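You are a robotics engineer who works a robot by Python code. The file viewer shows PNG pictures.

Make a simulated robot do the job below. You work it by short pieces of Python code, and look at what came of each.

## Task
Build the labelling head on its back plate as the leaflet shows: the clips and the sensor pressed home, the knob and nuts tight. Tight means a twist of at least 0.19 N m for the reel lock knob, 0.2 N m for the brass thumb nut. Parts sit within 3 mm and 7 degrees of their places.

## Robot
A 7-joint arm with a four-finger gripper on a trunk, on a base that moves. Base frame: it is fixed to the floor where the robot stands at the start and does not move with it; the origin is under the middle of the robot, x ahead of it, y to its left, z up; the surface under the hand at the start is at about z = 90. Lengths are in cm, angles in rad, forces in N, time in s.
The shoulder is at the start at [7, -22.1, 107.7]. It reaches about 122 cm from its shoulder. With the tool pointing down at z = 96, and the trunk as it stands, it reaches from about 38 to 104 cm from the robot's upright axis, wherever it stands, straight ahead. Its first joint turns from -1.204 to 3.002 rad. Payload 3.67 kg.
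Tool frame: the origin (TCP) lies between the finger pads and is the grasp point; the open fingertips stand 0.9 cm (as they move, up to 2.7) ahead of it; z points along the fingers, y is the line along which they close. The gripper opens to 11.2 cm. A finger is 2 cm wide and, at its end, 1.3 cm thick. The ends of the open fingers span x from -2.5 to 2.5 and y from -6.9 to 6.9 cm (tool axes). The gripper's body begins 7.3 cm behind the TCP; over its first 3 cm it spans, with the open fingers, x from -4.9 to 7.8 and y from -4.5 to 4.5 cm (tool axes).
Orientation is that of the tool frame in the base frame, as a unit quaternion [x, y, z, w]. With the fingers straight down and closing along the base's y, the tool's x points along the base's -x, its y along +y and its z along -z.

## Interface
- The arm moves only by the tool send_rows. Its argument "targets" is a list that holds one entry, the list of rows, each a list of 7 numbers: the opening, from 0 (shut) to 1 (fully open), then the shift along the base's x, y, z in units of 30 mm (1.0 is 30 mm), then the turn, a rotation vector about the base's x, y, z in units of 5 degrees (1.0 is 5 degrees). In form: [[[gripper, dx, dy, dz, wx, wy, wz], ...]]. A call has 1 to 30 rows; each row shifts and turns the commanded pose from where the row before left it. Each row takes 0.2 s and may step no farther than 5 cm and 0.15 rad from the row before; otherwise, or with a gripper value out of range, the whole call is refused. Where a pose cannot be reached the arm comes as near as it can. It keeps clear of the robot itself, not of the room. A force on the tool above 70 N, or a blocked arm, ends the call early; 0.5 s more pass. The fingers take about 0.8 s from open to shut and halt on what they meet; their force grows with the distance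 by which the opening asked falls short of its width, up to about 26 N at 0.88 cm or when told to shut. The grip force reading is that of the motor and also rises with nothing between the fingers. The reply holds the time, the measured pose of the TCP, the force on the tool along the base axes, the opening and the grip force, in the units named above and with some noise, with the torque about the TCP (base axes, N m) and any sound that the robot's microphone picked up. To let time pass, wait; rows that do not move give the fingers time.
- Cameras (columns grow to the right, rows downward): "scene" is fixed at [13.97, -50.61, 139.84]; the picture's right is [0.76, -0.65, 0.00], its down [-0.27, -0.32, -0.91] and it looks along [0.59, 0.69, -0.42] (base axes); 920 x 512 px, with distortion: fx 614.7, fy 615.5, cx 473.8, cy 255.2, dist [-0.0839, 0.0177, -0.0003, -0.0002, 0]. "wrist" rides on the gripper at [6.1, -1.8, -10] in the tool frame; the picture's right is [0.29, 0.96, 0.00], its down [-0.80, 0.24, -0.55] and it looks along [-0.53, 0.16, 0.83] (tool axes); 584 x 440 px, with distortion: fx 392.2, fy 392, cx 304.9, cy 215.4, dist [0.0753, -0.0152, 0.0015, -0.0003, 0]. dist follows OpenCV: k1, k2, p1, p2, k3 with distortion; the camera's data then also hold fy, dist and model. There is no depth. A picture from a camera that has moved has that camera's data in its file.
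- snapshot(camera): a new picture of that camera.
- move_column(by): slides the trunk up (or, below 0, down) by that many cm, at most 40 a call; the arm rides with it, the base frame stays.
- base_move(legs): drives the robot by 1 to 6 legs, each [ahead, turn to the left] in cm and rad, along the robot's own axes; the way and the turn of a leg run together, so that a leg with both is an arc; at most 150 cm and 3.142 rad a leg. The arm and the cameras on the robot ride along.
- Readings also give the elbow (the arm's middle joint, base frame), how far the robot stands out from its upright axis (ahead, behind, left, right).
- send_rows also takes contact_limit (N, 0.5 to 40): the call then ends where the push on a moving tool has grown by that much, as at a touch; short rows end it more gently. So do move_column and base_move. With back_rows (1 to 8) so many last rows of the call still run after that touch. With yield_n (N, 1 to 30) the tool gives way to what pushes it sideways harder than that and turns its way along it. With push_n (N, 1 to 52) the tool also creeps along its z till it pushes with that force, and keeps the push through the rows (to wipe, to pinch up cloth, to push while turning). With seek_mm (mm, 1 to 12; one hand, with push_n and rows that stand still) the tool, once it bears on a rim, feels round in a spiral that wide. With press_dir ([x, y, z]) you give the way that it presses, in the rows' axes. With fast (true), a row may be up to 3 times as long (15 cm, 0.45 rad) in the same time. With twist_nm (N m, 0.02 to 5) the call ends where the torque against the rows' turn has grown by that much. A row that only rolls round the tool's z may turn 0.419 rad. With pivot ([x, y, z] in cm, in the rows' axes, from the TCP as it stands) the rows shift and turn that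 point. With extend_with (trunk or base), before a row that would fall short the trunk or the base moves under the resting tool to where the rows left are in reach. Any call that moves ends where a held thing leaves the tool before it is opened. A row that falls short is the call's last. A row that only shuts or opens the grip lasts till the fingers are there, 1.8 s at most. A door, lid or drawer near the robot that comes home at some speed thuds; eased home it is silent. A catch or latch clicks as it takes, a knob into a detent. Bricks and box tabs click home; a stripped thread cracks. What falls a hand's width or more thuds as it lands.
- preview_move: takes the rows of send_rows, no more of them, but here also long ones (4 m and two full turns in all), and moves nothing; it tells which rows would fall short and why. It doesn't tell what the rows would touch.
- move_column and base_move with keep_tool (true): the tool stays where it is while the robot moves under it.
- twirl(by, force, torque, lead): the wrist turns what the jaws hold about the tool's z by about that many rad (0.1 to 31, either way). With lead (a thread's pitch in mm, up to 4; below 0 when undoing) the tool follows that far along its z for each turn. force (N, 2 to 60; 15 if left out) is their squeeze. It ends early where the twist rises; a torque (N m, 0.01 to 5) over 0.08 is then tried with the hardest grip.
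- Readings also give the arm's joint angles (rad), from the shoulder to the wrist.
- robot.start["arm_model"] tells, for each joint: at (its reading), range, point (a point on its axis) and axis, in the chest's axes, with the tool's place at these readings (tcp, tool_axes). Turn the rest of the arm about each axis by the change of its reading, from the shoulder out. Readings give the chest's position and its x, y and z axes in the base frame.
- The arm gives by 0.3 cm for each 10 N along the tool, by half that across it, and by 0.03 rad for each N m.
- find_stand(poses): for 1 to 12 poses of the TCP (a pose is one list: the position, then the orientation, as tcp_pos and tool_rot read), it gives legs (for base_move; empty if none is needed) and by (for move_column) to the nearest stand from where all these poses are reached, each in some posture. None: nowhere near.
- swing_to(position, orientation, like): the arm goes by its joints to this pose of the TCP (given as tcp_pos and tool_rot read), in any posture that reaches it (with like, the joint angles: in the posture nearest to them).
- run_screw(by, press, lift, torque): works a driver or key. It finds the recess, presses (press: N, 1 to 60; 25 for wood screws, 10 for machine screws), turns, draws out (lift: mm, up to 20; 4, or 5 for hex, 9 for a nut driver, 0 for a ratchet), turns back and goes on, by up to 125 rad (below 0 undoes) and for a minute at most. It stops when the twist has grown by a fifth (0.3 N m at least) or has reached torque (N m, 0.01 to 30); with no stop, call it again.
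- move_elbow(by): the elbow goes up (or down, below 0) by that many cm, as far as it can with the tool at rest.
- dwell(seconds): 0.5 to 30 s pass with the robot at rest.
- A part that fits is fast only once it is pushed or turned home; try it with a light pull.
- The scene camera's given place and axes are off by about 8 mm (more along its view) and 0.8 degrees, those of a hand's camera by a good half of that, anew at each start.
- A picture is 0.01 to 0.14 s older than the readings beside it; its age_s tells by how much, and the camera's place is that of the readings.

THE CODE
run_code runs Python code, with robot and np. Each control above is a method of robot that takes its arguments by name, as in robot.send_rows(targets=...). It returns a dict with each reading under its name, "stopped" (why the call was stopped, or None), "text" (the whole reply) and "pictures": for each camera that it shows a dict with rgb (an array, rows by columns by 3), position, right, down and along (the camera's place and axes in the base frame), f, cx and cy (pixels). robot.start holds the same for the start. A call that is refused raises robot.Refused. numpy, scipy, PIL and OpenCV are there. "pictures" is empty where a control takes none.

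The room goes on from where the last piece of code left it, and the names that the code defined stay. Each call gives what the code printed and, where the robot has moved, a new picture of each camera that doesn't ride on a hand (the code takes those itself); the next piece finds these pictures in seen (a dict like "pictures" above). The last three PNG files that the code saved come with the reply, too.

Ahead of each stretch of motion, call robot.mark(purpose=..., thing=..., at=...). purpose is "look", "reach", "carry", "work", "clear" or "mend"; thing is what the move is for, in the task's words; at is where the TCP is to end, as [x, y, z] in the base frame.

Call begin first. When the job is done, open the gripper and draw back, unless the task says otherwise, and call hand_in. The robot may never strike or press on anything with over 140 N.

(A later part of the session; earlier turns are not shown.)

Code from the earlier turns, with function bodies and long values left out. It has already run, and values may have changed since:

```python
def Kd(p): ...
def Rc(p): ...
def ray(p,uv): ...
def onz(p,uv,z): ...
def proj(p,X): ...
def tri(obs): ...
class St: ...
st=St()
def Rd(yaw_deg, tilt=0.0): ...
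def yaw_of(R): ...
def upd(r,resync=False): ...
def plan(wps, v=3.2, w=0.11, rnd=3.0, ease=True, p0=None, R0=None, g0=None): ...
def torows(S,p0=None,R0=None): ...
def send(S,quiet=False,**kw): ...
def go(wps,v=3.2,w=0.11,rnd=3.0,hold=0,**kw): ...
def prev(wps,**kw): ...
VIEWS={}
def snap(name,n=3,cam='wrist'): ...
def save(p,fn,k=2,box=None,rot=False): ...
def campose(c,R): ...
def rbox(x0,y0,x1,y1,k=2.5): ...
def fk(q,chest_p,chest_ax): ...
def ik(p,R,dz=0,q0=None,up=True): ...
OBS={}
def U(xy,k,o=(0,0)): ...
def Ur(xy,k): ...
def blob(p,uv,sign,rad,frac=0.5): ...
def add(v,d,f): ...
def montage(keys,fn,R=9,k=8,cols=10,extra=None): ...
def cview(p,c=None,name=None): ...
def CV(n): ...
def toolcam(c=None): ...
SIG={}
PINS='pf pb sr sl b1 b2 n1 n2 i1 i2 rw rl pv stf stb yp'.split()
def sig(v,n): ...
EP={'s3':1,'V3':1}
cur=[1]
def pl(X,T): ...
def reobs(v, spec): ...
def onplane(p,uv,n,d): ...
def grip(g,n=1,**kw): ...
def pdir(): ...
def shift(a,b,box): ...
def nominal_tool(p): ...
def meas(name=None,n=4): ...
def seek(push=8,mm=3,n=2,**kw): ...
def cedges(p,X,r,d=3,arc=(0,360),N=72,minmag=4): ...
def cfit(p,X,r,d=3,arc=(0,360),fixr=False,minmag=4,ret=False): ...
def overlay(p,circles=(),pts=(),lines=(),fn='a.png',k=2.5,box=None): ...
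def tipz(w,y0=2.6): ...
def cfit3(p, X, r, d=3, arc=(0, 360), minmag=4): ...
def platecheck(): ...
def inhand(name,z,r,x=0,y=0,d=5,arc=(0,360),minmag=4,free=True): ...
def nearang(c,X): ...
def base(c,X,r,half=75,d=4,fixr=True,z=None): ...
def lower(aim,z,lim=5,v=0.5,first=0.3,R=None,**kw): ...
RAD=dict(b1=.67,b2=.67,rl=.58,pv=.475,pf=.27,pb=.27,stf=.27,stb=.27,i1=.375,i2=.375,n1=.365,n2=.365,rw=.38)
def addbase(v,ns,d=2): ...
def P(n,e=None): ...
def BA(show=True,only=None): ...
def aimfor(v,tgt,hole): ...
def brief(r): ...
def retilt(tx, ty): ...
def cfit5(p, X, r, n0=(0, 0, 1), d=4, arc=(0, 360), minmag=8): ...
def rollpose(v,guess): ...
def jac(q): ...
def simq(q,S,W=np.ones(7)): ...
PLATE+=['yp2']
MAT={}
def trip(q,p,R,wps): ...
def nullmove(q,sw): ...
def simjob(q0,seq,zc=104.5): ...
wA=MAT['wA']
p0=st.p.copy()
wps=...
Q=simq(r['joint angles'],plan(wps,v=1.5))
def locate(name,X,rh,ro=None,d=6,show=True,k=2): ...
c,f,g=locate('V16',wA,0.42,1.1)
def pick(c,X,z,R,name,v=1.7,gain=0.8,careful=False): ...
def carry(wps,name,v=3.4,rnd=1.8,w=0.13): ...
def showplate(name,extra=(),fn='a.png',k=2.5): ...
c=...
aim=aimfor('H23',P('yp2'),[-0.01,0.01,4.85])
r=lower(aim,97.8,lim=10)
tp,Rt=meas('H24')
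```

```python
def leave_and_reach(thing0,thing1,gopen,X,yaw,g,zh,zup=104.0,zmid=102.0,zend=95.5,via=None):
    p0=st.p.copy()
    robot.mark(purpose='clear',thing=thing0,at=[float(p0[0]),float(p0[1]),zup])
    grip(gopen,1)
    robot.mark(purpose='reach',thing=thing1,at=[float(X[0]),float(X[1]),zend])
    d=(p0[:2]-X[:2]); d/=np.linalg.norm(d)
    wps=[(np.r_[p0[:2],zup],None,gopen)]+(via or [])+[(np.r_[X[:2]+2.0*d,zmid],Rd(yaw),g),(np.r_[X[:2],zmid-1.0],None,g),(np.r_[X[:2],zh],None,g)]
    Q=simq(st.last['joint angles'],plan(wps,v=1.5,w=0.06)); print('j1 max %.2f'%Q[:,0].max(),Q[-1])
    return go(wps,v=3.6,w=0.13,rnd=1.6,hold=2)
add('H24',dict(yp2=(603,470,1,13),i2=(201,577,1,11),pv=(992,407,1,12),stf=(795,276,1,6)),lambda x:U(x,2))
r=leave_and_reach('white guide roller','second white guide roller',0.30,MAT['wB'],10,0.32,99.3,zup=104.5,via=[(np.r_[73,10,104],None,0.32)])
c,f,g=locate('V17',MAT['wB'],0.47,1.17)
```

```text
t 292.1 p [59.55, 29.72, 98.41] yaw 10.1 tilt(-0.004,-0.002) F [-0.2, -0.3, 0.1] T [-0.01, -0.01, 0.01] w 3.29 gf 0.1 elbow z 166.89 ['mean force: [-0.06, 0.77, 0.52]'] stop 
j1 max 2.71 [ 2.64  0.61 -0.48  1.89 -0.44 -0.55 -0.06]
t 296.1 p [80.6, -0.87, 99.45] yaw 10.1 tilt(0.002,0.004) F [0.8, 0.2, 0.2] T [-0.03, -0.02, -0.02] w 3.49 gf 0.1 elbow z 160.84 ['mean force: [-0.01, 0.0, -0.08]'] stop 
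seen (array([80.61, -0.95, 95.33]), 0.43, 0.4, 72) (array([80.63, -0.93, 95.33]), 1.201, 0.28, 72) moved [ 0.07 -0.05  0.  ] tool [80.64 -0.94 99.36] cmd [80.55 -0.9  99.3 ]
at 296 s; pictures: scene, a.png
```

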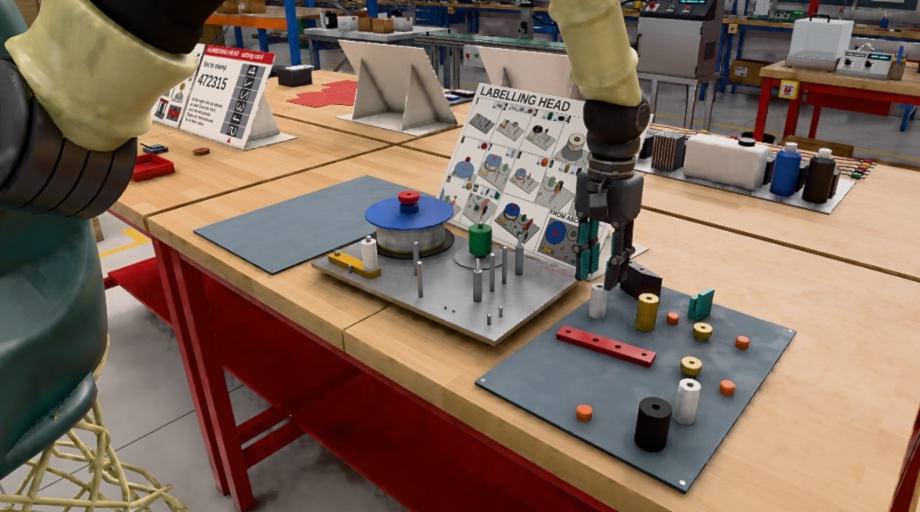

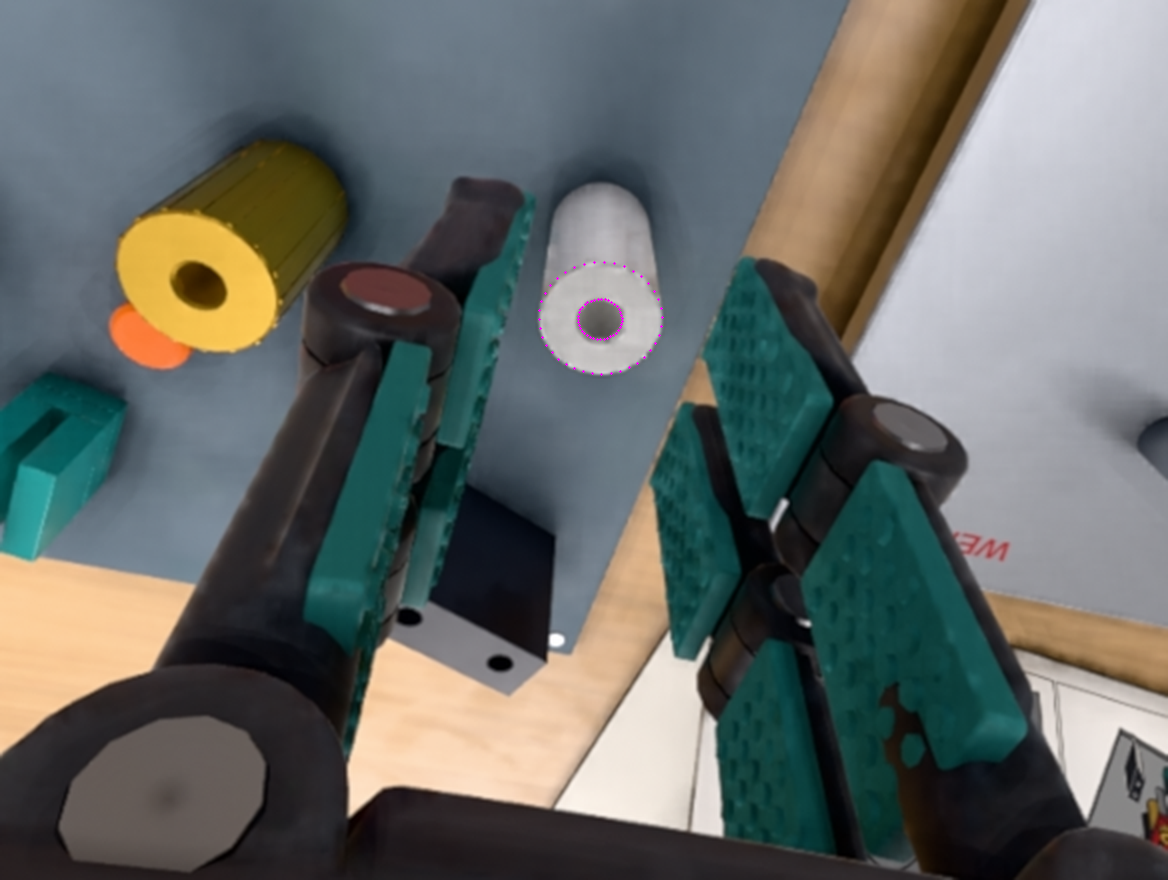

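```python
add('V17',dict(br=(198,285,-1,18),k1=(499,663,-1,10),mBL=(556,640,1,6)),lambda x:U(x,2)); OBS['V17','wB']=proj(c,g[0])
r=pick(c,g[0],95.5,Rd(10),'G12'); h=inhand('G12',0.1,1.175,d=3); print(h)
if 1.8<r['width']<2.4:
    T=P('i2'); robot.mark(purpose='carry',thing='second white guide roller',at=[float(T[0]),float(T[1]),97.2])
    r=carry([(np.r_[st.p[:2],102.5],None,0),(np.r_[76,7,105.8],Rd(22),0),(np.r_[T[:2],105.5],Rd(50),0),(np.r_[T[:2],103.6],None,0)],'H25')
    q=platecheck(); c=showplate('H25')
```

```text
t 297.4 p [80.45, -0.78, 95.56] yaw 10.1 tilt(0.002,0.002) F [-0.4, -0.4, -0.6] T [0.02, 0.01, 0.02] w 3.49 gf 0.0 elbow z 158.76 [] stop 
t 298.1 p [80.46, -0.79, 95.52] yaw 10.1 tilt(0.002,0.004) F [0.1, -1.2, -0.3] T [0.03, 0.02, 0.0] w 1.98 gf 25.8 elbow z 158.63 ['mean force: [-0.42, -0.12, 0.28]'] stop 
tool [80.46 -0.82 95.54]
(array([-0.17,  0.04,  0.25]), 0.42, 72)
j1 max 2.76 [ 2.69  0.31 -0.13  2.29 -0.56 -0.41 -0.14]
t 301.5 p [65.2, 25.08, 103.76] yaw 50.1 tilt(-0.004,0.000) F [0.2, -0.5, 0.0] T [0.04, -0.01, 0.05] w 1.98 gf 26.2 elbow z 168.51 ['mean force: [-0.2, 0.24, -0.27]'] stop 
plate {'cFR': array([ 0.1 , -0.06], dtype=float32), 'pins': array([0.06, 0.05], dtype=float32), 'cFL': array([0.12, 0.04], dtype=float32), 'cBR': array([-0.02,  0.11], dtype=float32)}
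at 302 s; pictures: scene, a.png
```

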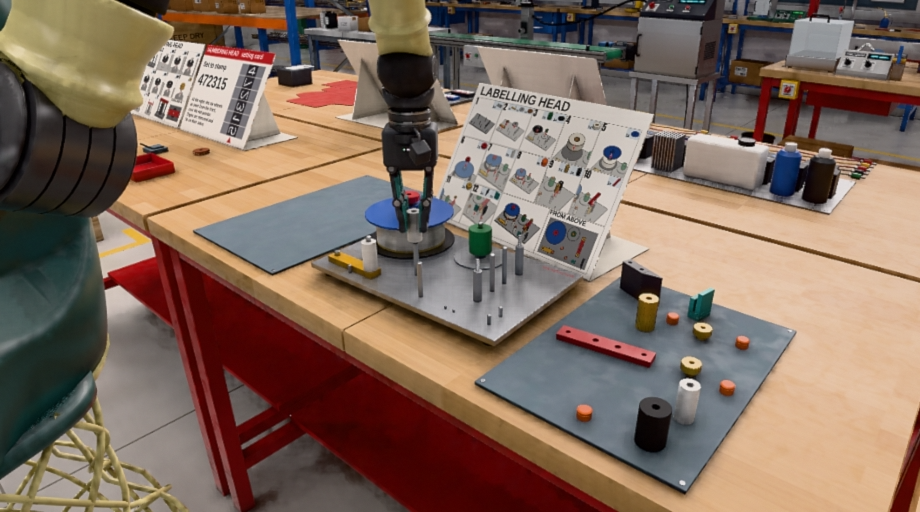

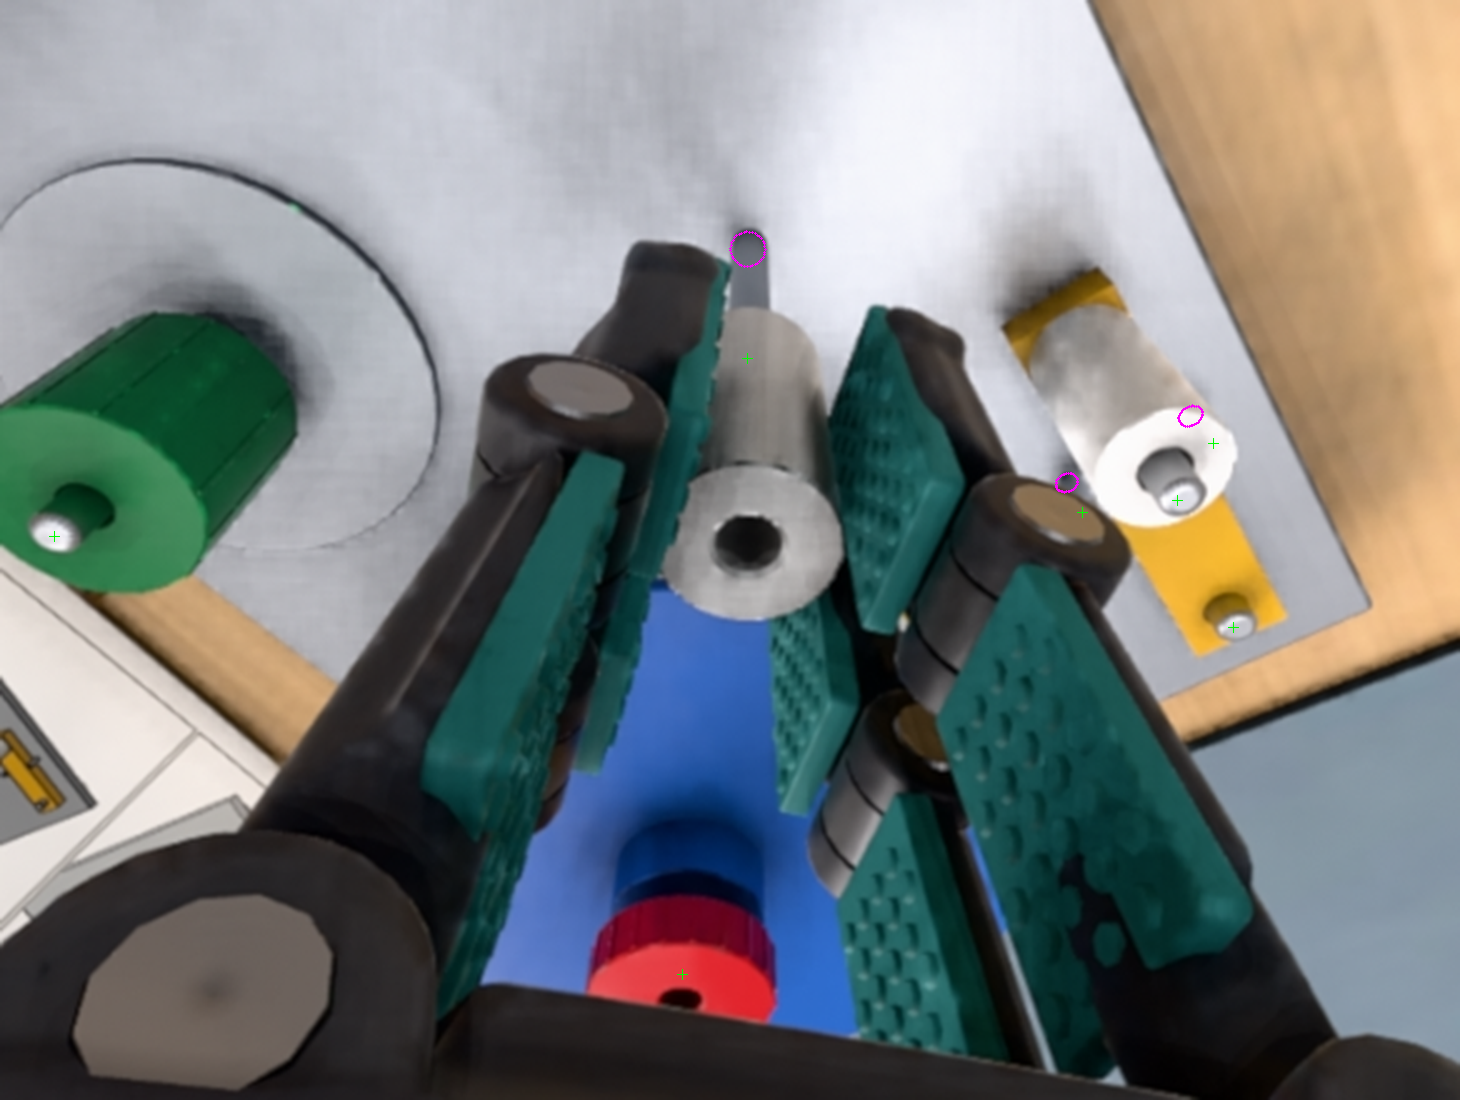

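```python
for v,zb in (('H23',4.85),('H25',5.0)):
    print(v,'bottom',inhand(v,zb,1.17,d=4,arc=(-50,60),free=False),'top',inhand(v,zb-4.8,1.17,d=3,free=False),'hole',inhand(v,zb-4.8,0.46,d=3,free=False))
add('H25',dict(rw=(55,533,1,10),yp2=(1180,496,1,8),pv=(1236,626,1,7),cFL=(1371,605)),lambda x:U(x,2.5)); addbase('H25',['i2'],3)
BA(only=['H25'])
```

```text
H23 bottom (array([ 0.14, -0.01,  4.85]), 1.155, 0.03, 72) top (array([-0.01,  0.01,  0.05]), 1.179, 0.28, 72) hole (array([-0.03,  0.  ,  0.05]), 0.477, 0.22, 72)
H25 bottom (array([ 0.01, -0.02,  5.  ]), 1.157, 0.1, 71) top (array([-0.14,  0.02,  0.2 ]), 1.171, 0.2, 72) hole (array([-0.09,  0.  ,  0.2 ]), 0.419, 0.1, 72)
cost 97.1 n 380 wt [ 0.43 -0.09  0.02] [0.03 0.02 0.07] wr [-0.58 -0.13 -0.01] [0.05 0.06 0.06] T {1: (array([ 0.88, -1.17]), 1.66)}
H25 [0.01 0.04 0.04] [ 0.03  0.01 -0.  ]
cFL [53.73 40.79 92.21] [0.05 0.06 0.06] H18(0.4,-0.3) H21(-0.0,-0.2) H23(-0.0,0.0) H25(-0.1,-0.4) H4(0.2,-0.2) H5(-0.0,0.2) V1(0.2,-0.1) V5b(-0.0,0.3) s2(0.0,-0.9) s3(-0.1,-0.8)
i2 [65.27 25.04 98.08] [0.03 0.04 0.06] H13_b(0.2,0.3) H18(0.1,0.0) H20(-0.8,0.4) H21(-0.2,-0.3) H23(-0.0,-0.6) H23_b(0.1,0.5) H24(-0.1,-0.3) H25_b(-0.7,0.3) V1(-0.2,-0.3) V1_b(0.1,0.3) V2(0.1,-0.3) s11(-0.2,-0.1) s2(-0.0,0.0) s3(-0.2,-0.0)
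pv [57.65 38.24 94.08] [0.05 0.05 0.07] H13(0.0,-0.1) H18(0.1,0.3) H21(-0.7,0.3) H23(-0.2,-0.1) H24(-0.1,0.0) H25(0.4,0.4) H3(-0.3,-0.4) H4(-0.4,0.1) H5(0.0,0.1) V1(-0.2,-0.1) V1_b(-0.1,0.3) s2(0.2,0.8) s3(0.2,0.5)
rw [77.44 23.07 98.96] [0.04 0.04 0.07] H13(-0.0,-0.1) H20(0.2,-0.0) H21(0.1,0.3) H25(0.1,-0.4) V1(0.0,0.2) V1_b(0.4,0.3) s2(0.1,-0.3) s3(-0.1,0.2)
yp2 [59.4  29.88 99.25] [0.04 0.04 0.06] H21(0.2,0.0) H24(0.1,-0.0) H25(0.1,0.0) s11(-0.0,-0.0)
at 302 s; pictures: none, as the robot has not moved
```

```python
print(st.p, st.g)
print(aimfor('H25',P('i2'),[-0.06,0,5.0]))
```

```text
[ 65.28  25.04 103.6 ] 0.0
off [-0.02 -0.16] tool-cmd [-0.    0.11  0.12]
[65.26 24.88]
at 302 s; pictures: none, as the robot has not moved
```

```python
aim=aimfor('H25',P('i2'),[-0.06,0,5.0]); print(aim)
r=lower(aim,96.8,lim=10)
tp,Rt=meas('H26',4); showplate('H26')
```

```text
off [-0.02 -0.16] tool-cmd [-0.    0.11  0.12]
[65.26 24.88]
t 305.0 p [65.19, 24.89, 97.29] yaw 50.1 tilt(-0.002,-0.001) F [-0.9, 0.4, 1.2] T [-0.01, -0.03, 0.05] w 1.98 gf 25.6 elbow z 165.32 [] stop stopped in row 14: the force on the tool changed by as much as was asked; the commanded pose now lies on the r
at 305 s; pictures: scene, a.png
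```

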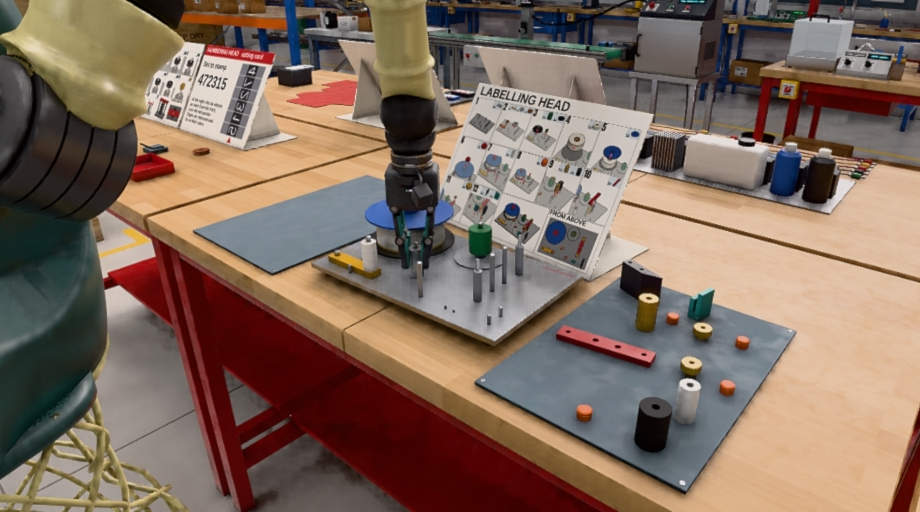

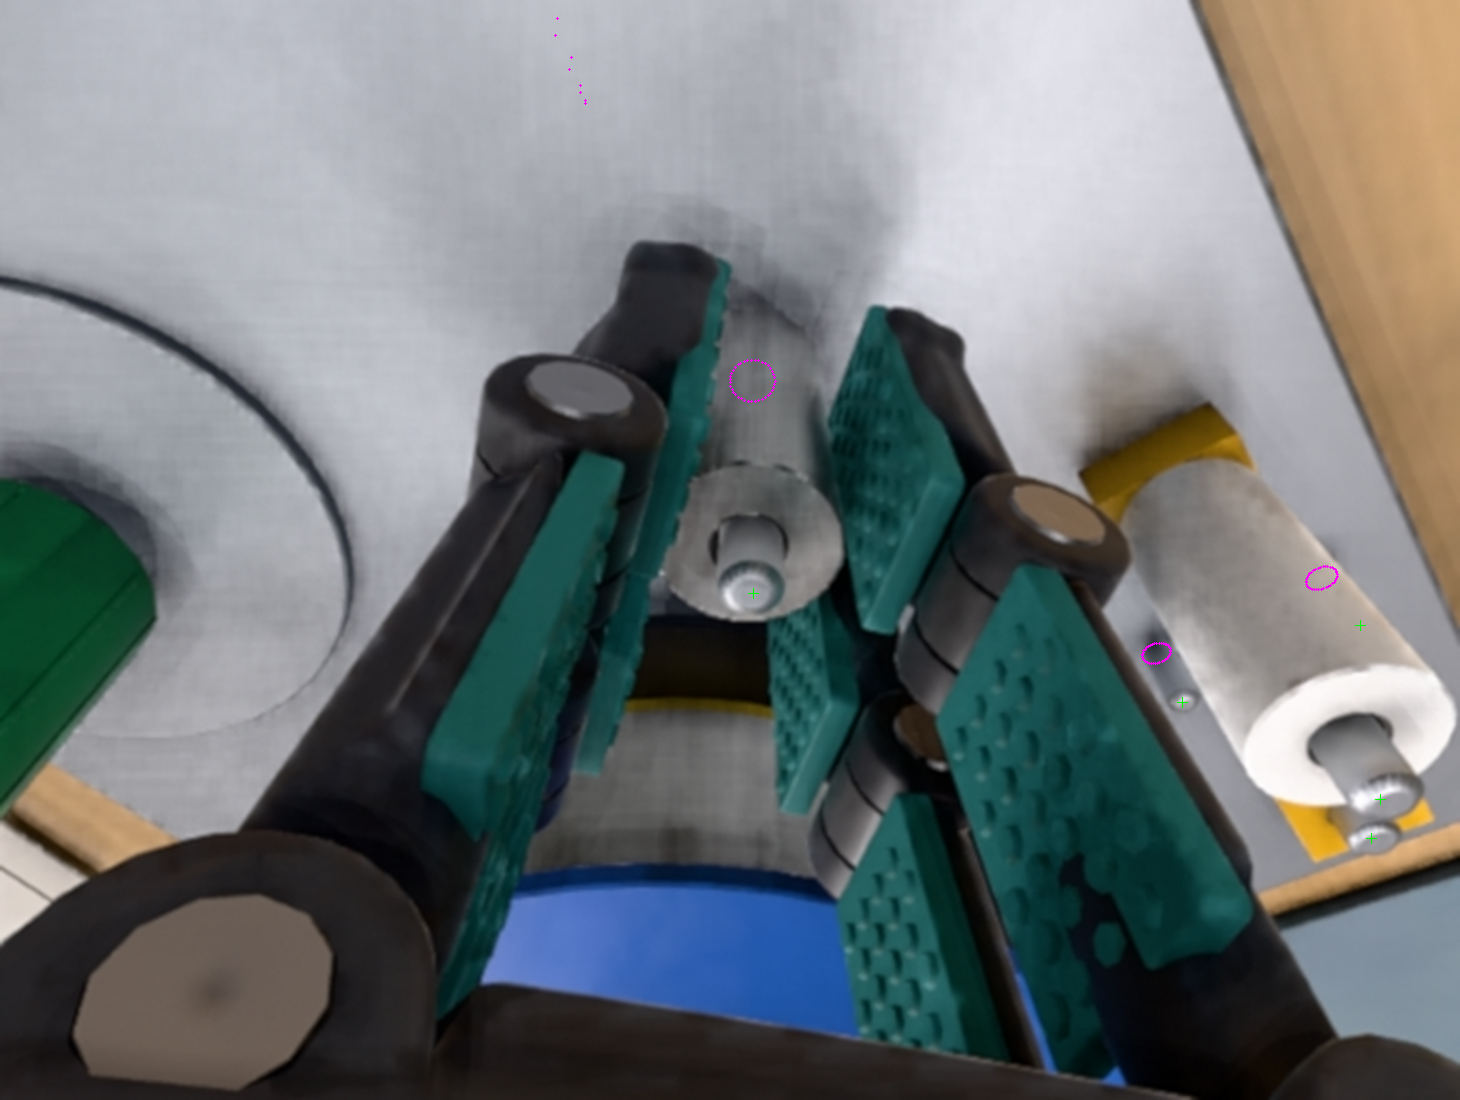

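```python
X=MAT['wC']; p0=st.p.copy(); d=(p0[:2]-X[:2]); d/=np.linalg.norm(d)
print(st.last['joint angles'])
for yaw in (10,0,-10,-20):
    wps=[(np.r_[p0[:2],103.5],None,0.3),(np.r_[X[:2]+2.0*d,101.5],Rd(yaw),0.32),(np.r_[X[:2],100.5],None,0.32),(np.r_[X[:2],99.3],None,0.32),(np.r_[X[:2],95.5],None,0.32),(np.r_[X[:2],101.5],None,0.32)]
    Q=simq(st.last['joint angles'],plan(wps,v=1.5,w=0.06)); print(yaw,'j1 max %.2f'%Q[:,0].max(),Q[-1])
```

```text
[2.546, 0.278, -0.143, 2.278, -0.565, -0.271, -0.136]
10 j1 max 3.01 [ 3.01  0.75 -0.95  1.89 -0.53 -0.61 -0.37]
0 j1 max 2.98 [ 2.98  0.73 -0.95  1.89 -0.46 -0.59 -0.25]
-10 j1 max 2.94 [ 2.94  0.71 -0.96  1.89 -0.39 -0.58 -0.13]
-20 j1 max 2.91 [ 2.91  0.69 -0.96  1.89 -0.32 -0.57 -0.02]
at 305 s; pictures: none, as the robot has not moved
```

```python
X=MAT['wC']
r=leave_and_reach('white roller','white roller',0.30,X,-15,0.32,99.3,zup=103.5,zmid=101.5)
c,f,g=locate('V18',X,0.47,1.17)
print(st.last['joint angles']); platecheck();
```

```text
t 305.6 p [65.14, 24.92, 97.26] yaw 50.1 tilt(-0.002,-0.001) F [-0.5, -0.2, 0.9] T [-0.02, -0.03, 0.02] w 3.36 gf 0.0 elbow z 165.14 ['mean force: [-0.39, 0.38, 0.45]'] stop 
j1 max 2.91 [ 2.9   0.73 -0.95  1.89 -0.36 -0.54 -0.07]
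t 310.0 p [70.03, -23.44, 99.35] yaw -14.7 tilt(0.003,0.006) F [-1.0, -0.4, -0.2] T [-0.03, 0.0, -0.03] w 3.48 gf 0.1 elbow z 161.72 ['mean force: [-0.09, -0.15, 0.18]'] stop 
seen (array([ 70.1 , -23.44,  95.32]), 0.469, 0.24, 72) (array([ 70.05, -23.45,  95.32]), 1.199, 0.29, 72) moved [ 0.11 -0.1   0.  ] tool [ 70.06 -23.45  99.31] cmd [ 69.98 -23.34  99.3 ]
[2.787, 0.667, -0.965, 1.887, -0.082, -0.513, -0.312]
plate {'cFR': array([-0.06, -0.02], dtype=float32), 'pins': array([ 0.1, -0. ], dtype=float32), 'cFL': array([-0.13,  0.11], dtype=float32), 'cBR': array([-0.02,  0.09], dtype=float32)}
at 310 s; pictures: scene, a.png
```

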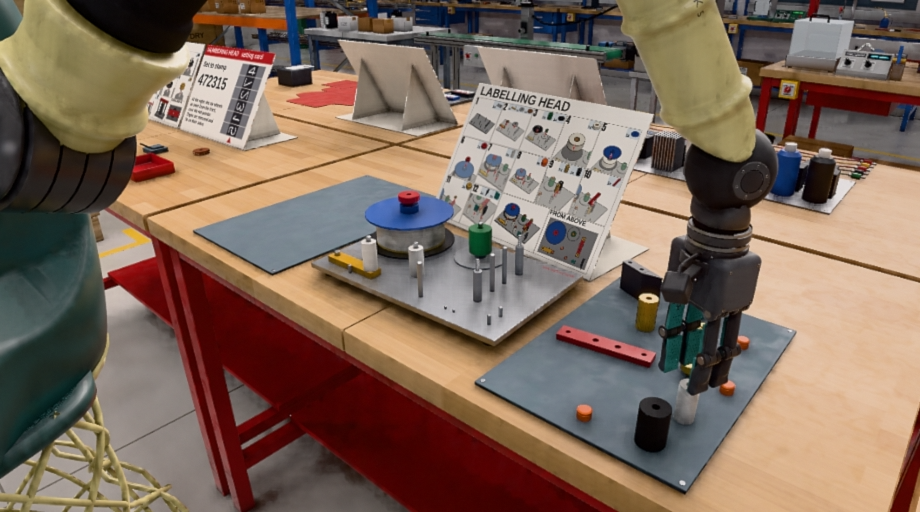

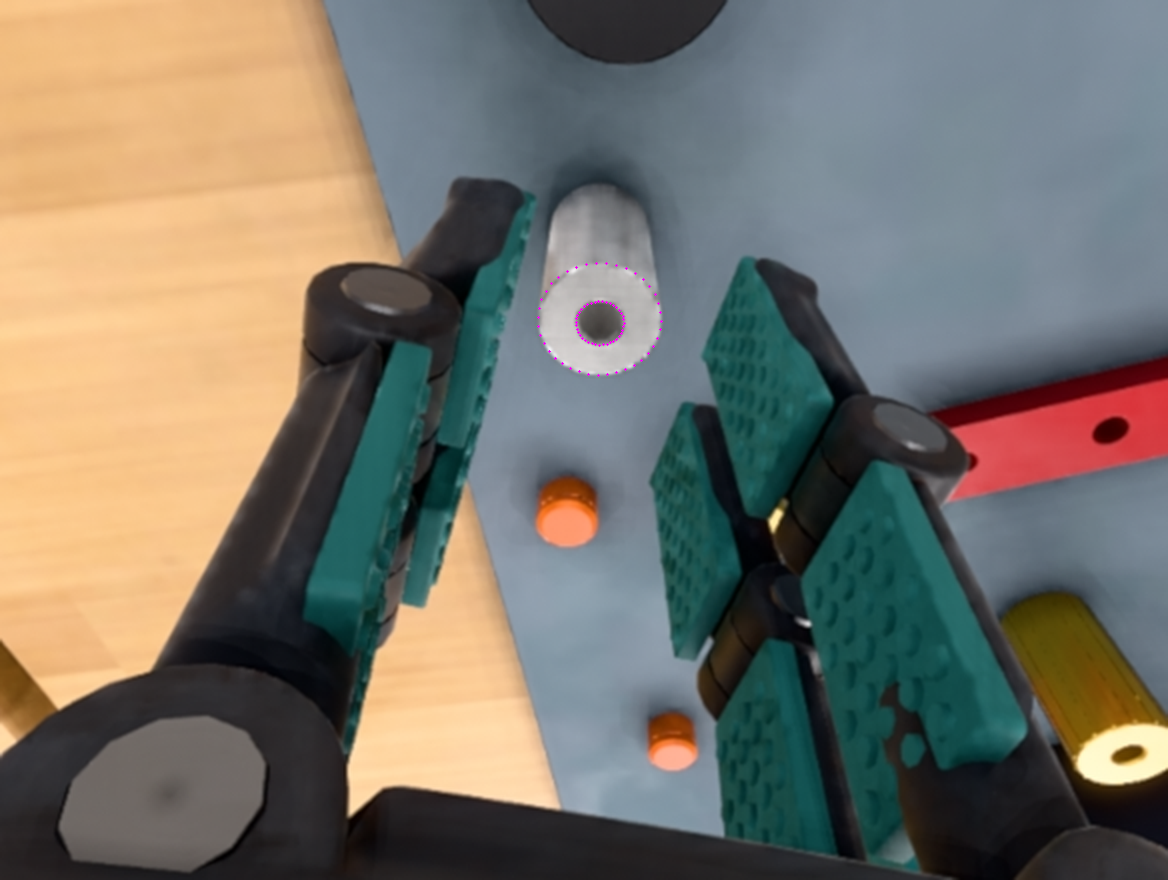

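```python
r=pick(c,g[0],95.5,Rd(-15),'G13')
print(inhand('G13',0.15,1.19,d=6), inhand('G13',0.15,0.47,d=6))
if 1.8<r['width']<2.2:
    T=P('i1'); p0=st.p.copy()
    robot.mark(purpose='carry',thing='white roller',at=[float(T[0]),float(T[1]),97.3])
    r=carry([(np.r_[p0[:2],101.5],None,0.0),(np.r_[T[0]+2.0,T[1]-10,105.0],Rd(8),0.0),(np.r_[T[:2],105.0],Rd(12),0.0),(np.r_[T[:2],103.6],None,0.0)],'H27')
    c=showplate('H27')
    print(inhand('H27',0.15,1.19,d=6), inhand('H27',0.15,0.47,d=6), inhand('H27',4.95,1.19,d=4,arc=(-50,50),free=False))
```

```text
t 311.4 p [69.89, -23.29, 95.47] yaw -14.7 tilt(0.003,0.006) F [0.3, 0.6, -0.1] T [0.02, -0.01, 0.02] w 3.48 gf 0.0 elbow z 159.09 [] stop 
t 312.2 p [69.89, -23.33, 95.45] yaw -14.7 tilt(0.001,0.006) F [0.3, 0.5, -0.4] T [0.0, 0.01, 0.0] w 2.05 gf 25.5 elbow z 159.09 ['mean force: [-0.1, -0.04, 0.28]'] stop 
tool [ 69.87 -23.34  95.43]
(array([-0.02, -0.02, -0.01]), 0.4, 71) (array([ 0.2 , -0.08, -0.39]), 0.16, 72)
j1 max 2.80 [ 2.71  0.16 -0.35  2.39  0.01 -0.29 -0.14]
t 316.2 p [61.54, 18.78, 103.63] yaw 12.1 tilt(-0.002,0.002) F [0.1, 0.0, -0.4] T [0.0, 0.02, -0.02] w 2.01 gf 25.9 elbow z 170.73 ['mean force: [-0.13, -0.01, -0.33]'] stop 
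(array([-0.26,  0.05,  0.29]), 0.39, 72) (array([-0.1 , -0.  ,  0.03]), 0.23, 72) (array([-0.09, -0.04,  4.95]), 1.215, 0.07, 71)
at 316 s; pictures: scene, a.png
```

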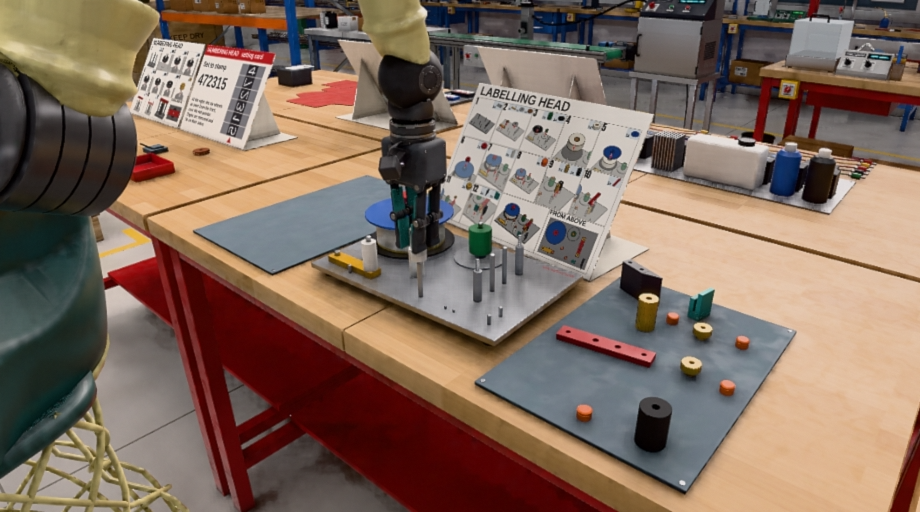

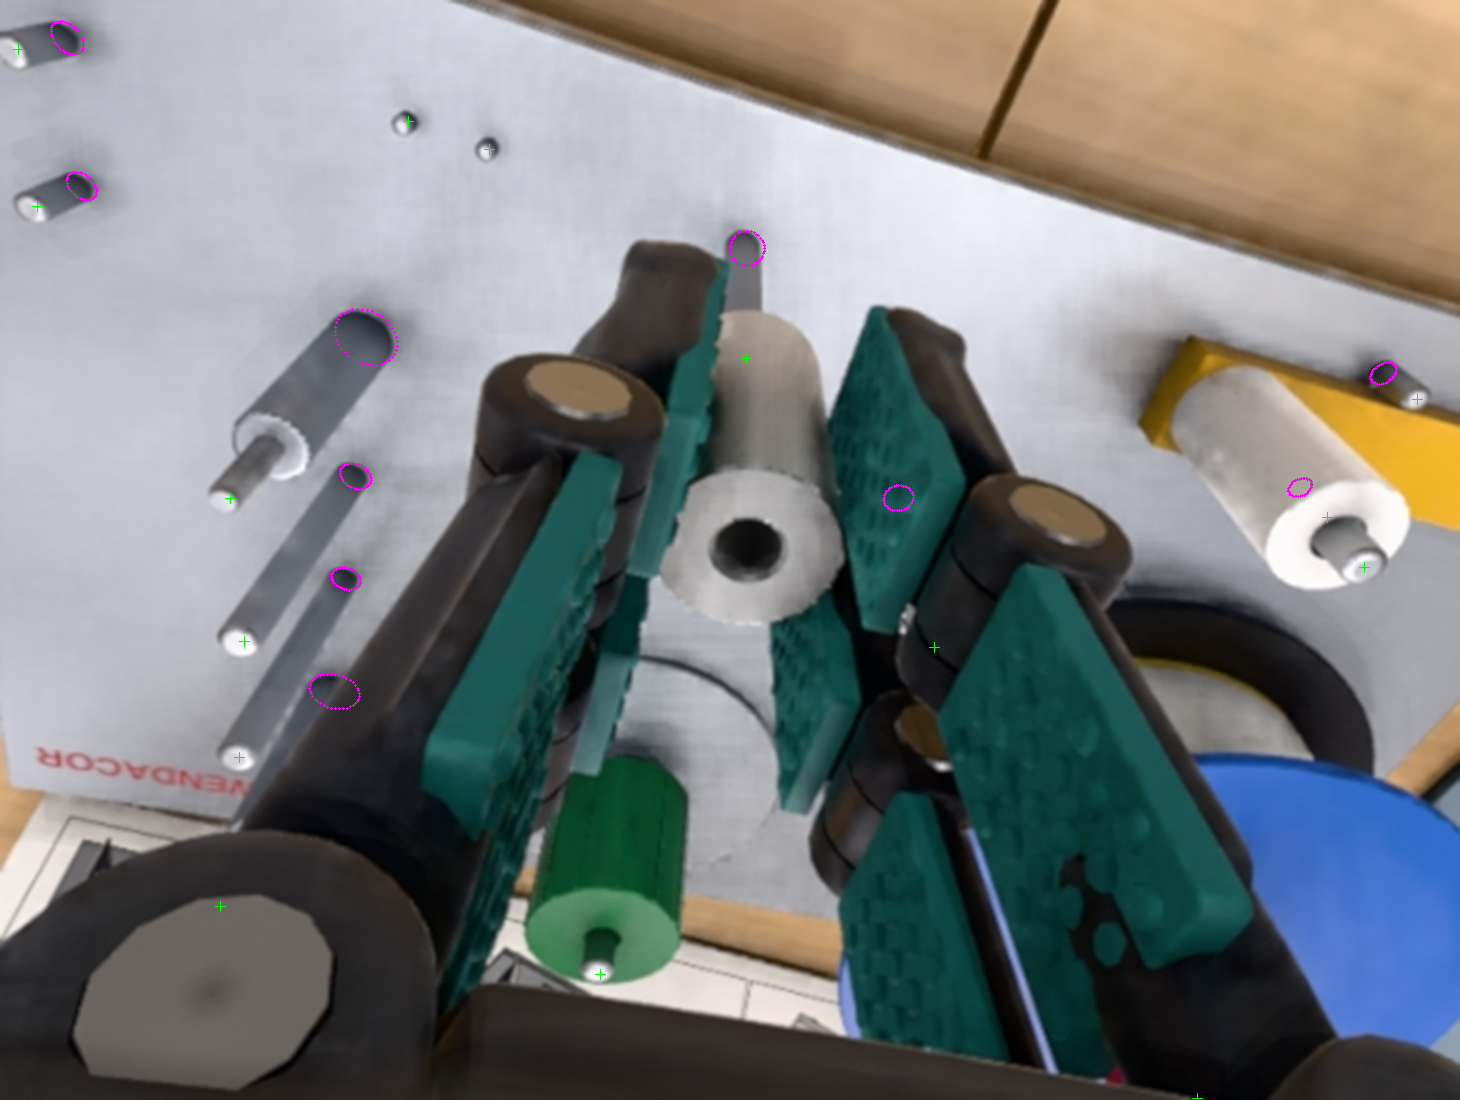

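```python
add('H27',dict(pb=(33,208,1,6),b1=(224,500,1,6),n1=(240,642,1,7),n2=(237,758,1,7),rw=(598,973,1,6),stf=(1416,400,1,5),yp2=(1364,568,1,7)),lambda x:U(x,2.5))
addbase('H27',['i1','b1','n1','n2','pb','pf'],d=3)
BA(only=['H27'])
print(aimfor('H27',P('i1'),[-0.08,-0.02,5.0]), aimfor('H27',P('i1_b'),[-0.08,-0.02,5.0]))
```

```text
cost 108.1 n 406 wt [ 0.43 -0.09  0.02] [0.03 0.02 0.07] wr [-0.6  -0.15  0.01] [0.05 0.06 0.06] T {1: (array([ 0.88, -1.17]), 1.68)}
H27 [-0.03  0.04 -0.04] [ 0.06 -0.03 -0.04]
b1 [67.49 12.03 99.19] [0.03 0.04 0.07] H27(-0.2,-0.4) H27_b(0.3,-0.1) V1_b(0.3,0.0) V2(-0.1,1.9) V2_b(-0.2,-0.1) V3b_b(-0.1,-0.1) s2(0.3,0.2) s3(0.5,-0.1) w0(0.2,0.5) w0_b(-0.0,-0.1)
i1 [61.5  18.61 98.08] [0.03 0.04 0.06] H20(0.0,0.2) H23(-0.7,-0.2) H23_b(0.0,0.1) H27_b(0.5,0.2) V1(-0.3,-0.4) V1_b(0.1,0.1) V2(0.4,0.2) V2_b(-0.6,-0.4) s11(0.0,-0.1) s2(-0.3,0.3) s3(-0.1,0.1)
n1 [71.17 12.81 98.55] [0.03 0.04 0.07] H27(0.1,-0.3) H27_b(0.3,0.4) V1(-0.8,-0.4) V1_b(0.3,0.2) V2(0.9,0.5) V2_b(-0.4,-0.2) V3b_b(-0.1,-0.3) s2(0.1,0.1) s3(0.2,0.2) w0(-0.1,0.4) w0_b(-0.1,-0.1)
n2 [74.37 13.5  98.54] [0.04 0.04 0.07] H27(-0.8,-0.0) H27_b(0.3,0.3) V1(-0.1,-0.3) V1_b(0.4,0.0) V2(0.7,0.7) V2_b(-0.4,-0.3) s2(-0.1,-0.1) s3(0.1,0.2) w0_b(-0.0,-0.0)
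pb [67.02  6.24 93.68] [0.03 0.04 0.07] H27(-1.5,-1.6) H27_b(0.4,0.4) V2(0.0,0.2) V2_b(-0.7,0.1) V3(-0.1,-0.3) V3b(0.6,0.7) V3b_b(-0.6,-0.1) V4(-0.2,0.1) s2(-0.1,0.5) s3(-0.0,0.3) w0(0.2,-0.5) w0_b(0.1,0.3)
pf [64.28  5.64 93.69] [0.03 0.04 0.07] H27_b(-0.0,0.0) V1(-0.9,-0.9) V1_b(0.5,0.5) V2(0.5,-0.2) V2_b(-0.7,0.1) V3(0.1,-0.1) V3b(0.6,0.4) V3b_b(-0.6,-0.1) V4(0.0,-0.0) s2(-0.1,0.2) s3(-0.1,0.4) w0(0.1,-0.3) w0_b(-0.0,0.3)
rw [77.45 23.05 98.95] [0.04 0.04 0.07] H13(-0.0,-0.1) H20(0.2,-0.1) H21(0.1,0.2) H25(0.1,-0.6) H27(0.2,0.3) V1(-0.1,0.1) V1_b(0.3,0.3) s2(0.2,-0.3) s3(-0.0,0.3)
stf [57.12 33.01 93.6 ] [0.04 0.05 0.07] H23(0.4,0.1) H24(-0.2,0.3) H27(0.0,-0.1) H3(0.1,0.5) H4(0.3,-0.3) V1(-0.0,-0.1) V1_b(0.1,0.4) s2(-0.0,0.4) s3(0.4,0.5)
yp2 [59.39 29.88 99.26] [0.04 0.04 0.06] H21(0.2,0.1) H24(0.1,-0.0) H25(0.1,0.1) H27(-0.1,0.0) s11(-0.1,-0.0)
off [-0.09 -0.16] tool-cmd [ 0.01  0.13 -0.  ]
off [-0.09 -0.16] tool-cmd [ 0.01  0.13 -0.  ]
[61.41 18.47] [61.41 18.47]
at 316 s; pictures: none, as the robot has not moved
```

```python
aim=aimfor('H27',P('i1'),[-0.08,-0.02,5.0])
r=lower(aim,96.8,lim=10)
tp,Rt=meas('H28',4); showplate('H28',k=2)
```

```text
off [-0.09 -0.16] tool-cmd [ 0.01  0.13 -0.  ]
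t 319.7 p [61.49, 18.45, 97.38] yaw 12.1 tilt(-0.000,0.002) F [0.0, 0.0, 1.8] T [0.08, 0.02, -0.02] w 2.01 gf 25.9 elbow z 166.42 [] stop stopped in row 14: the force on the tool changed by as much as was asked; the commanded pose now lies on the r
at 320 s; pictures: scene, a.png
```

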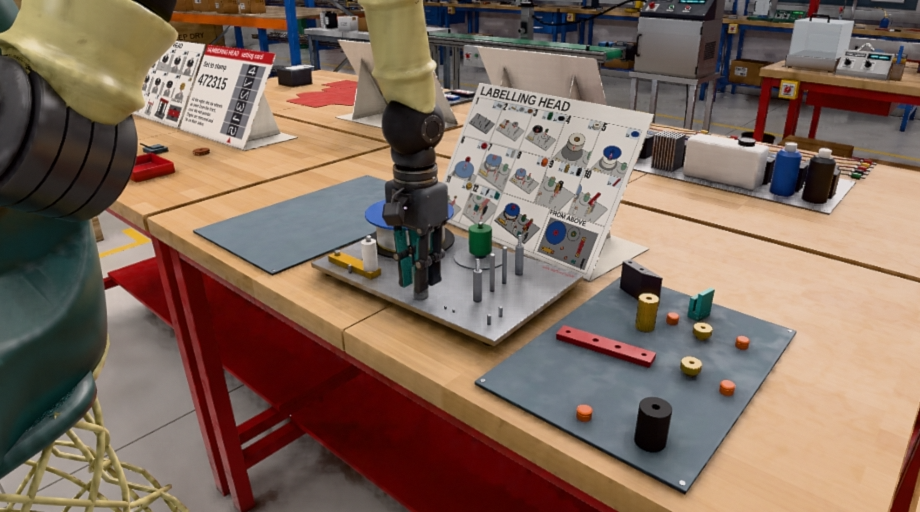

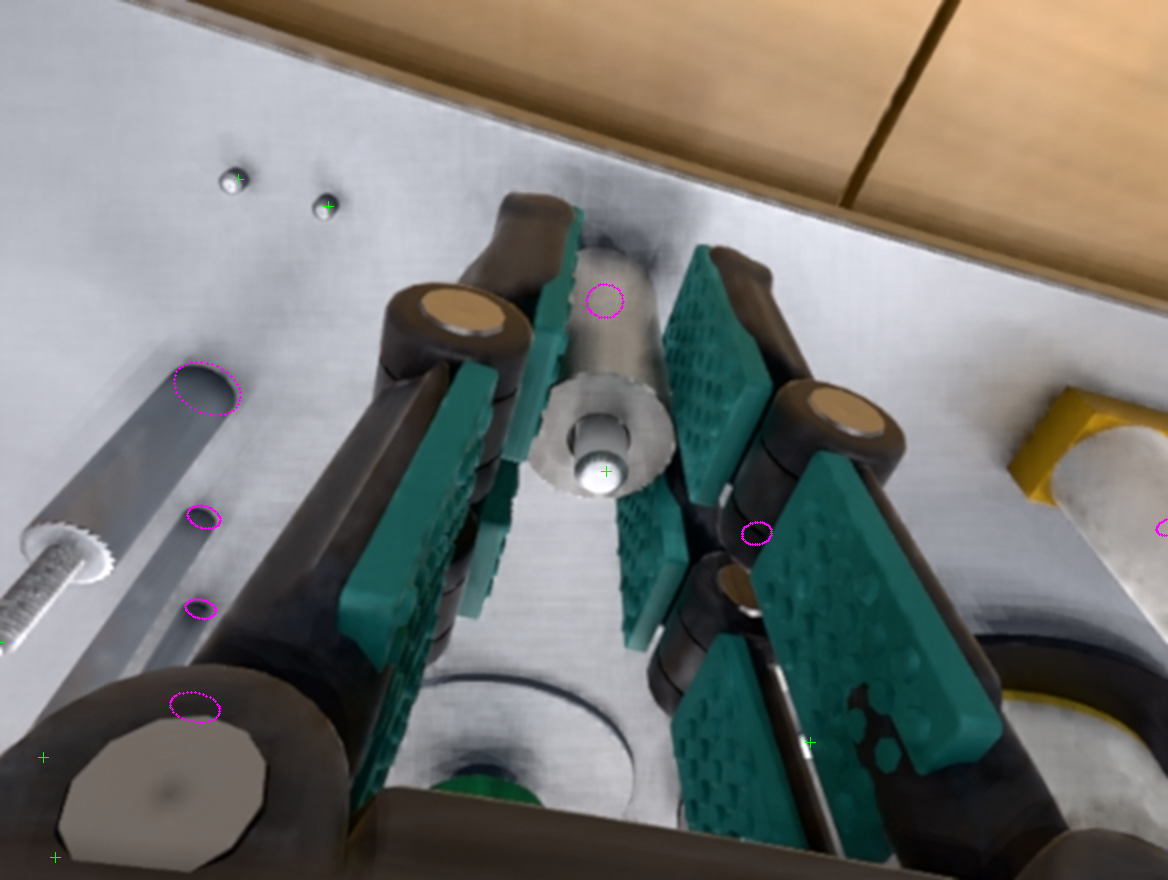

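```python
X=MAT['cA']
r=leave_and_reach('white roller','clip',0.30,X,0,0.27,96.3,zup=102.8,zmid=99.5,zend=93.45,via=[(np.array([61.2,8.0,102.8]),Rd(8),0.29)])
c,f,g=locate('V19',X,0.8,None,k=2.5)
print(st.last['joint angles']); platecheck();
```

```text
t 320.6 p [61.47, 18.44, 97.4] yaw 12.1 tilt(-0.002,0.004) F [-0.3, 0.1, 1.6] T [0.03, -0.01, 0.01] w 3.33 gf 0.0 elbow z 166.42 ['mean force: [-0.16, 0.34, 0.59]'] stop 
j1 max 2.85 [ 2.82  0.62 -0.96  2.18 -0.2  -0.28 -0.43]
t 324.0 p [61.03, -15.47, 96.09] yaw 0.2 tilt(0.004,0.004) F [0.7, 0.8, -0.3] T [0.02, 0.02, -0.04] w 3.04 gf 0.0 elbow z 163.46 ['mean force: [0.33, -0.29, -0.19]'] stop 
seen (array([ 61.06, -15.43,  91.65]), 0.891, 0.06, 72) None moved [ 0.08 -0.01  0.  ] tool [ 61.   -15.47  95.98] cmd [ 60.98 -15.42  96.3 ]
[2.826, 0.628, -0.967, 2.175, -0.202, -0.281, -0.436]
plate {'cFR': array([ 0.01, -0.01], dtype=float32), 'pins': array([ 0.13, -0.07], dtype=float32), 'cFL': array([-0.03,  0.05], dtype=float32), 'cBR': array([-0.48,  0.81], dtype=float32)}
at 324 s; pictures: scene, a.png
```

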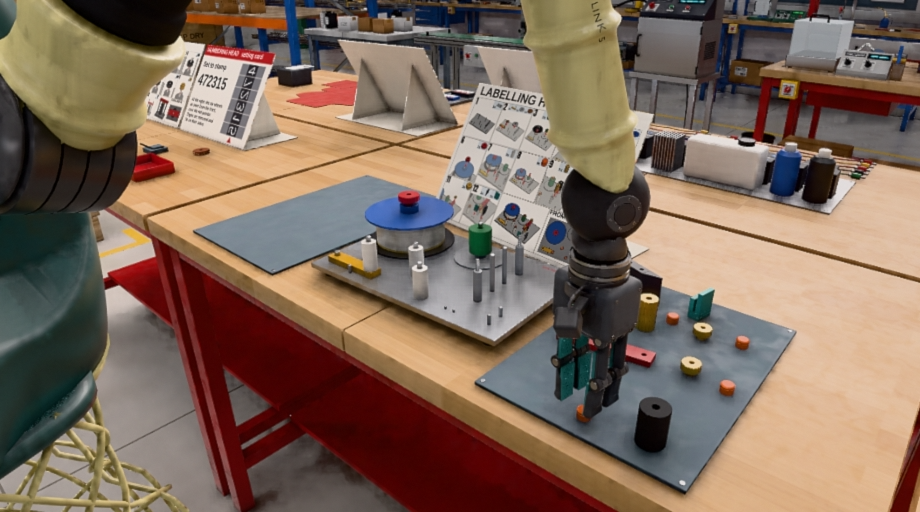

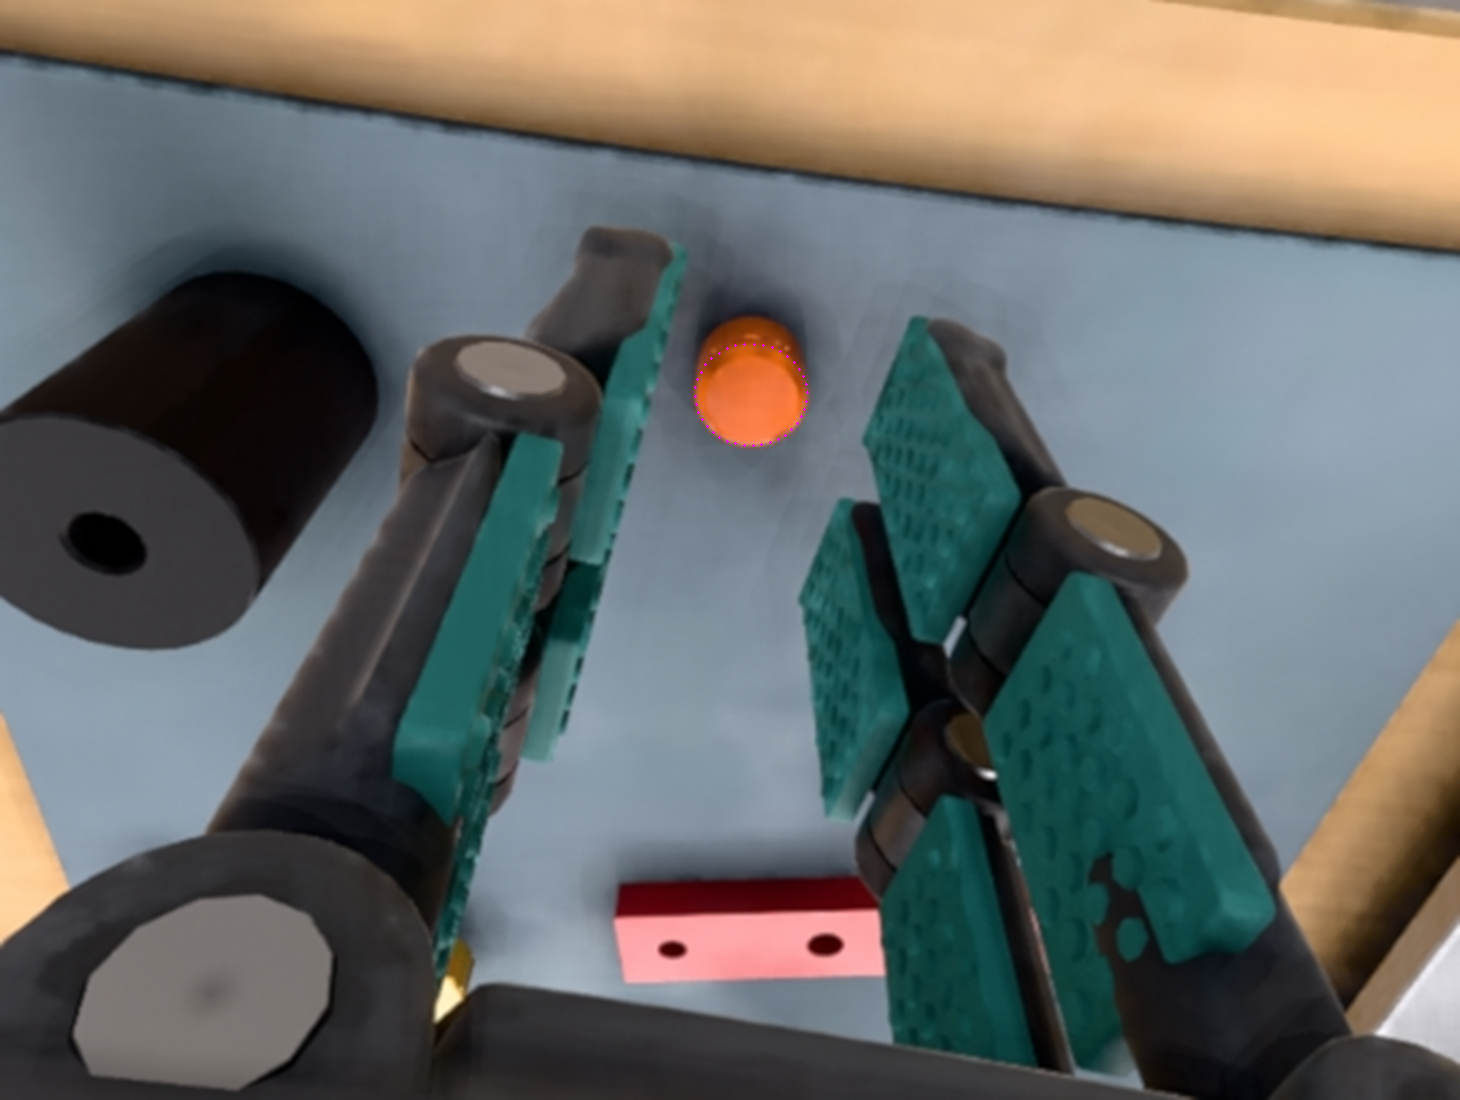

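```python
c=CV('V19'); X=f[0]
a=nearang(c,X)
b=cfit(c,np.r_[X[:2],90.5],0.88,d=4,arc=(a-80,a+80),fixr=False); print('base',b)
b=cfit(c,np.r_[X[:2],90.5],0.88,d=4,arc=(a-80,a+80),fixr=True); print('base',b)
for z in (91.3,91.5,91.7):
    print(z,cfit(c,np.r_[X[:2],z],0.88,d=4,arc=(a+100,a+260),fixr=False), cfit(c,np.r_[X[:2],z],0.75,d=2,arc=(a-80,a+80),fixr=False))
save(VIEWS['V19'],'b.png',k=10,box=(265,115,335,190))
q=snap('s12',6,'scene'); save(q,'c.png',k=8,box=(660,280,760,400))
```

```text
base (array([ 61.07, -15.42,  90.5 ]), 0.879, 0.04, 72)
base (array([ 61.07, -15.42,  90.5 ]), 0.88, 0.04, 72)
91.3 (array([ 61.23, -15.37,  91.3 ]), 0.907, 0.04, 72) (array([ 61.23, -15.38,  91.3 ]), 0.921, 0.2, 72)
91.5 (array([ 61.14, -15.4 ,  91.5 ]), 0.895, 0.04, 72) (array([ 60.82, -15.43,  91.5 ]), 0.616, 0.74, 72)
91.7 (array([ 61.04, -15.43,  91.7 ]), 0.883, 0.04, 72) (array([ 61.08, -15.41,  91.7 ]), 0.731, 0.11, 72)
at 324 s; pictures: b.png, c.png
```

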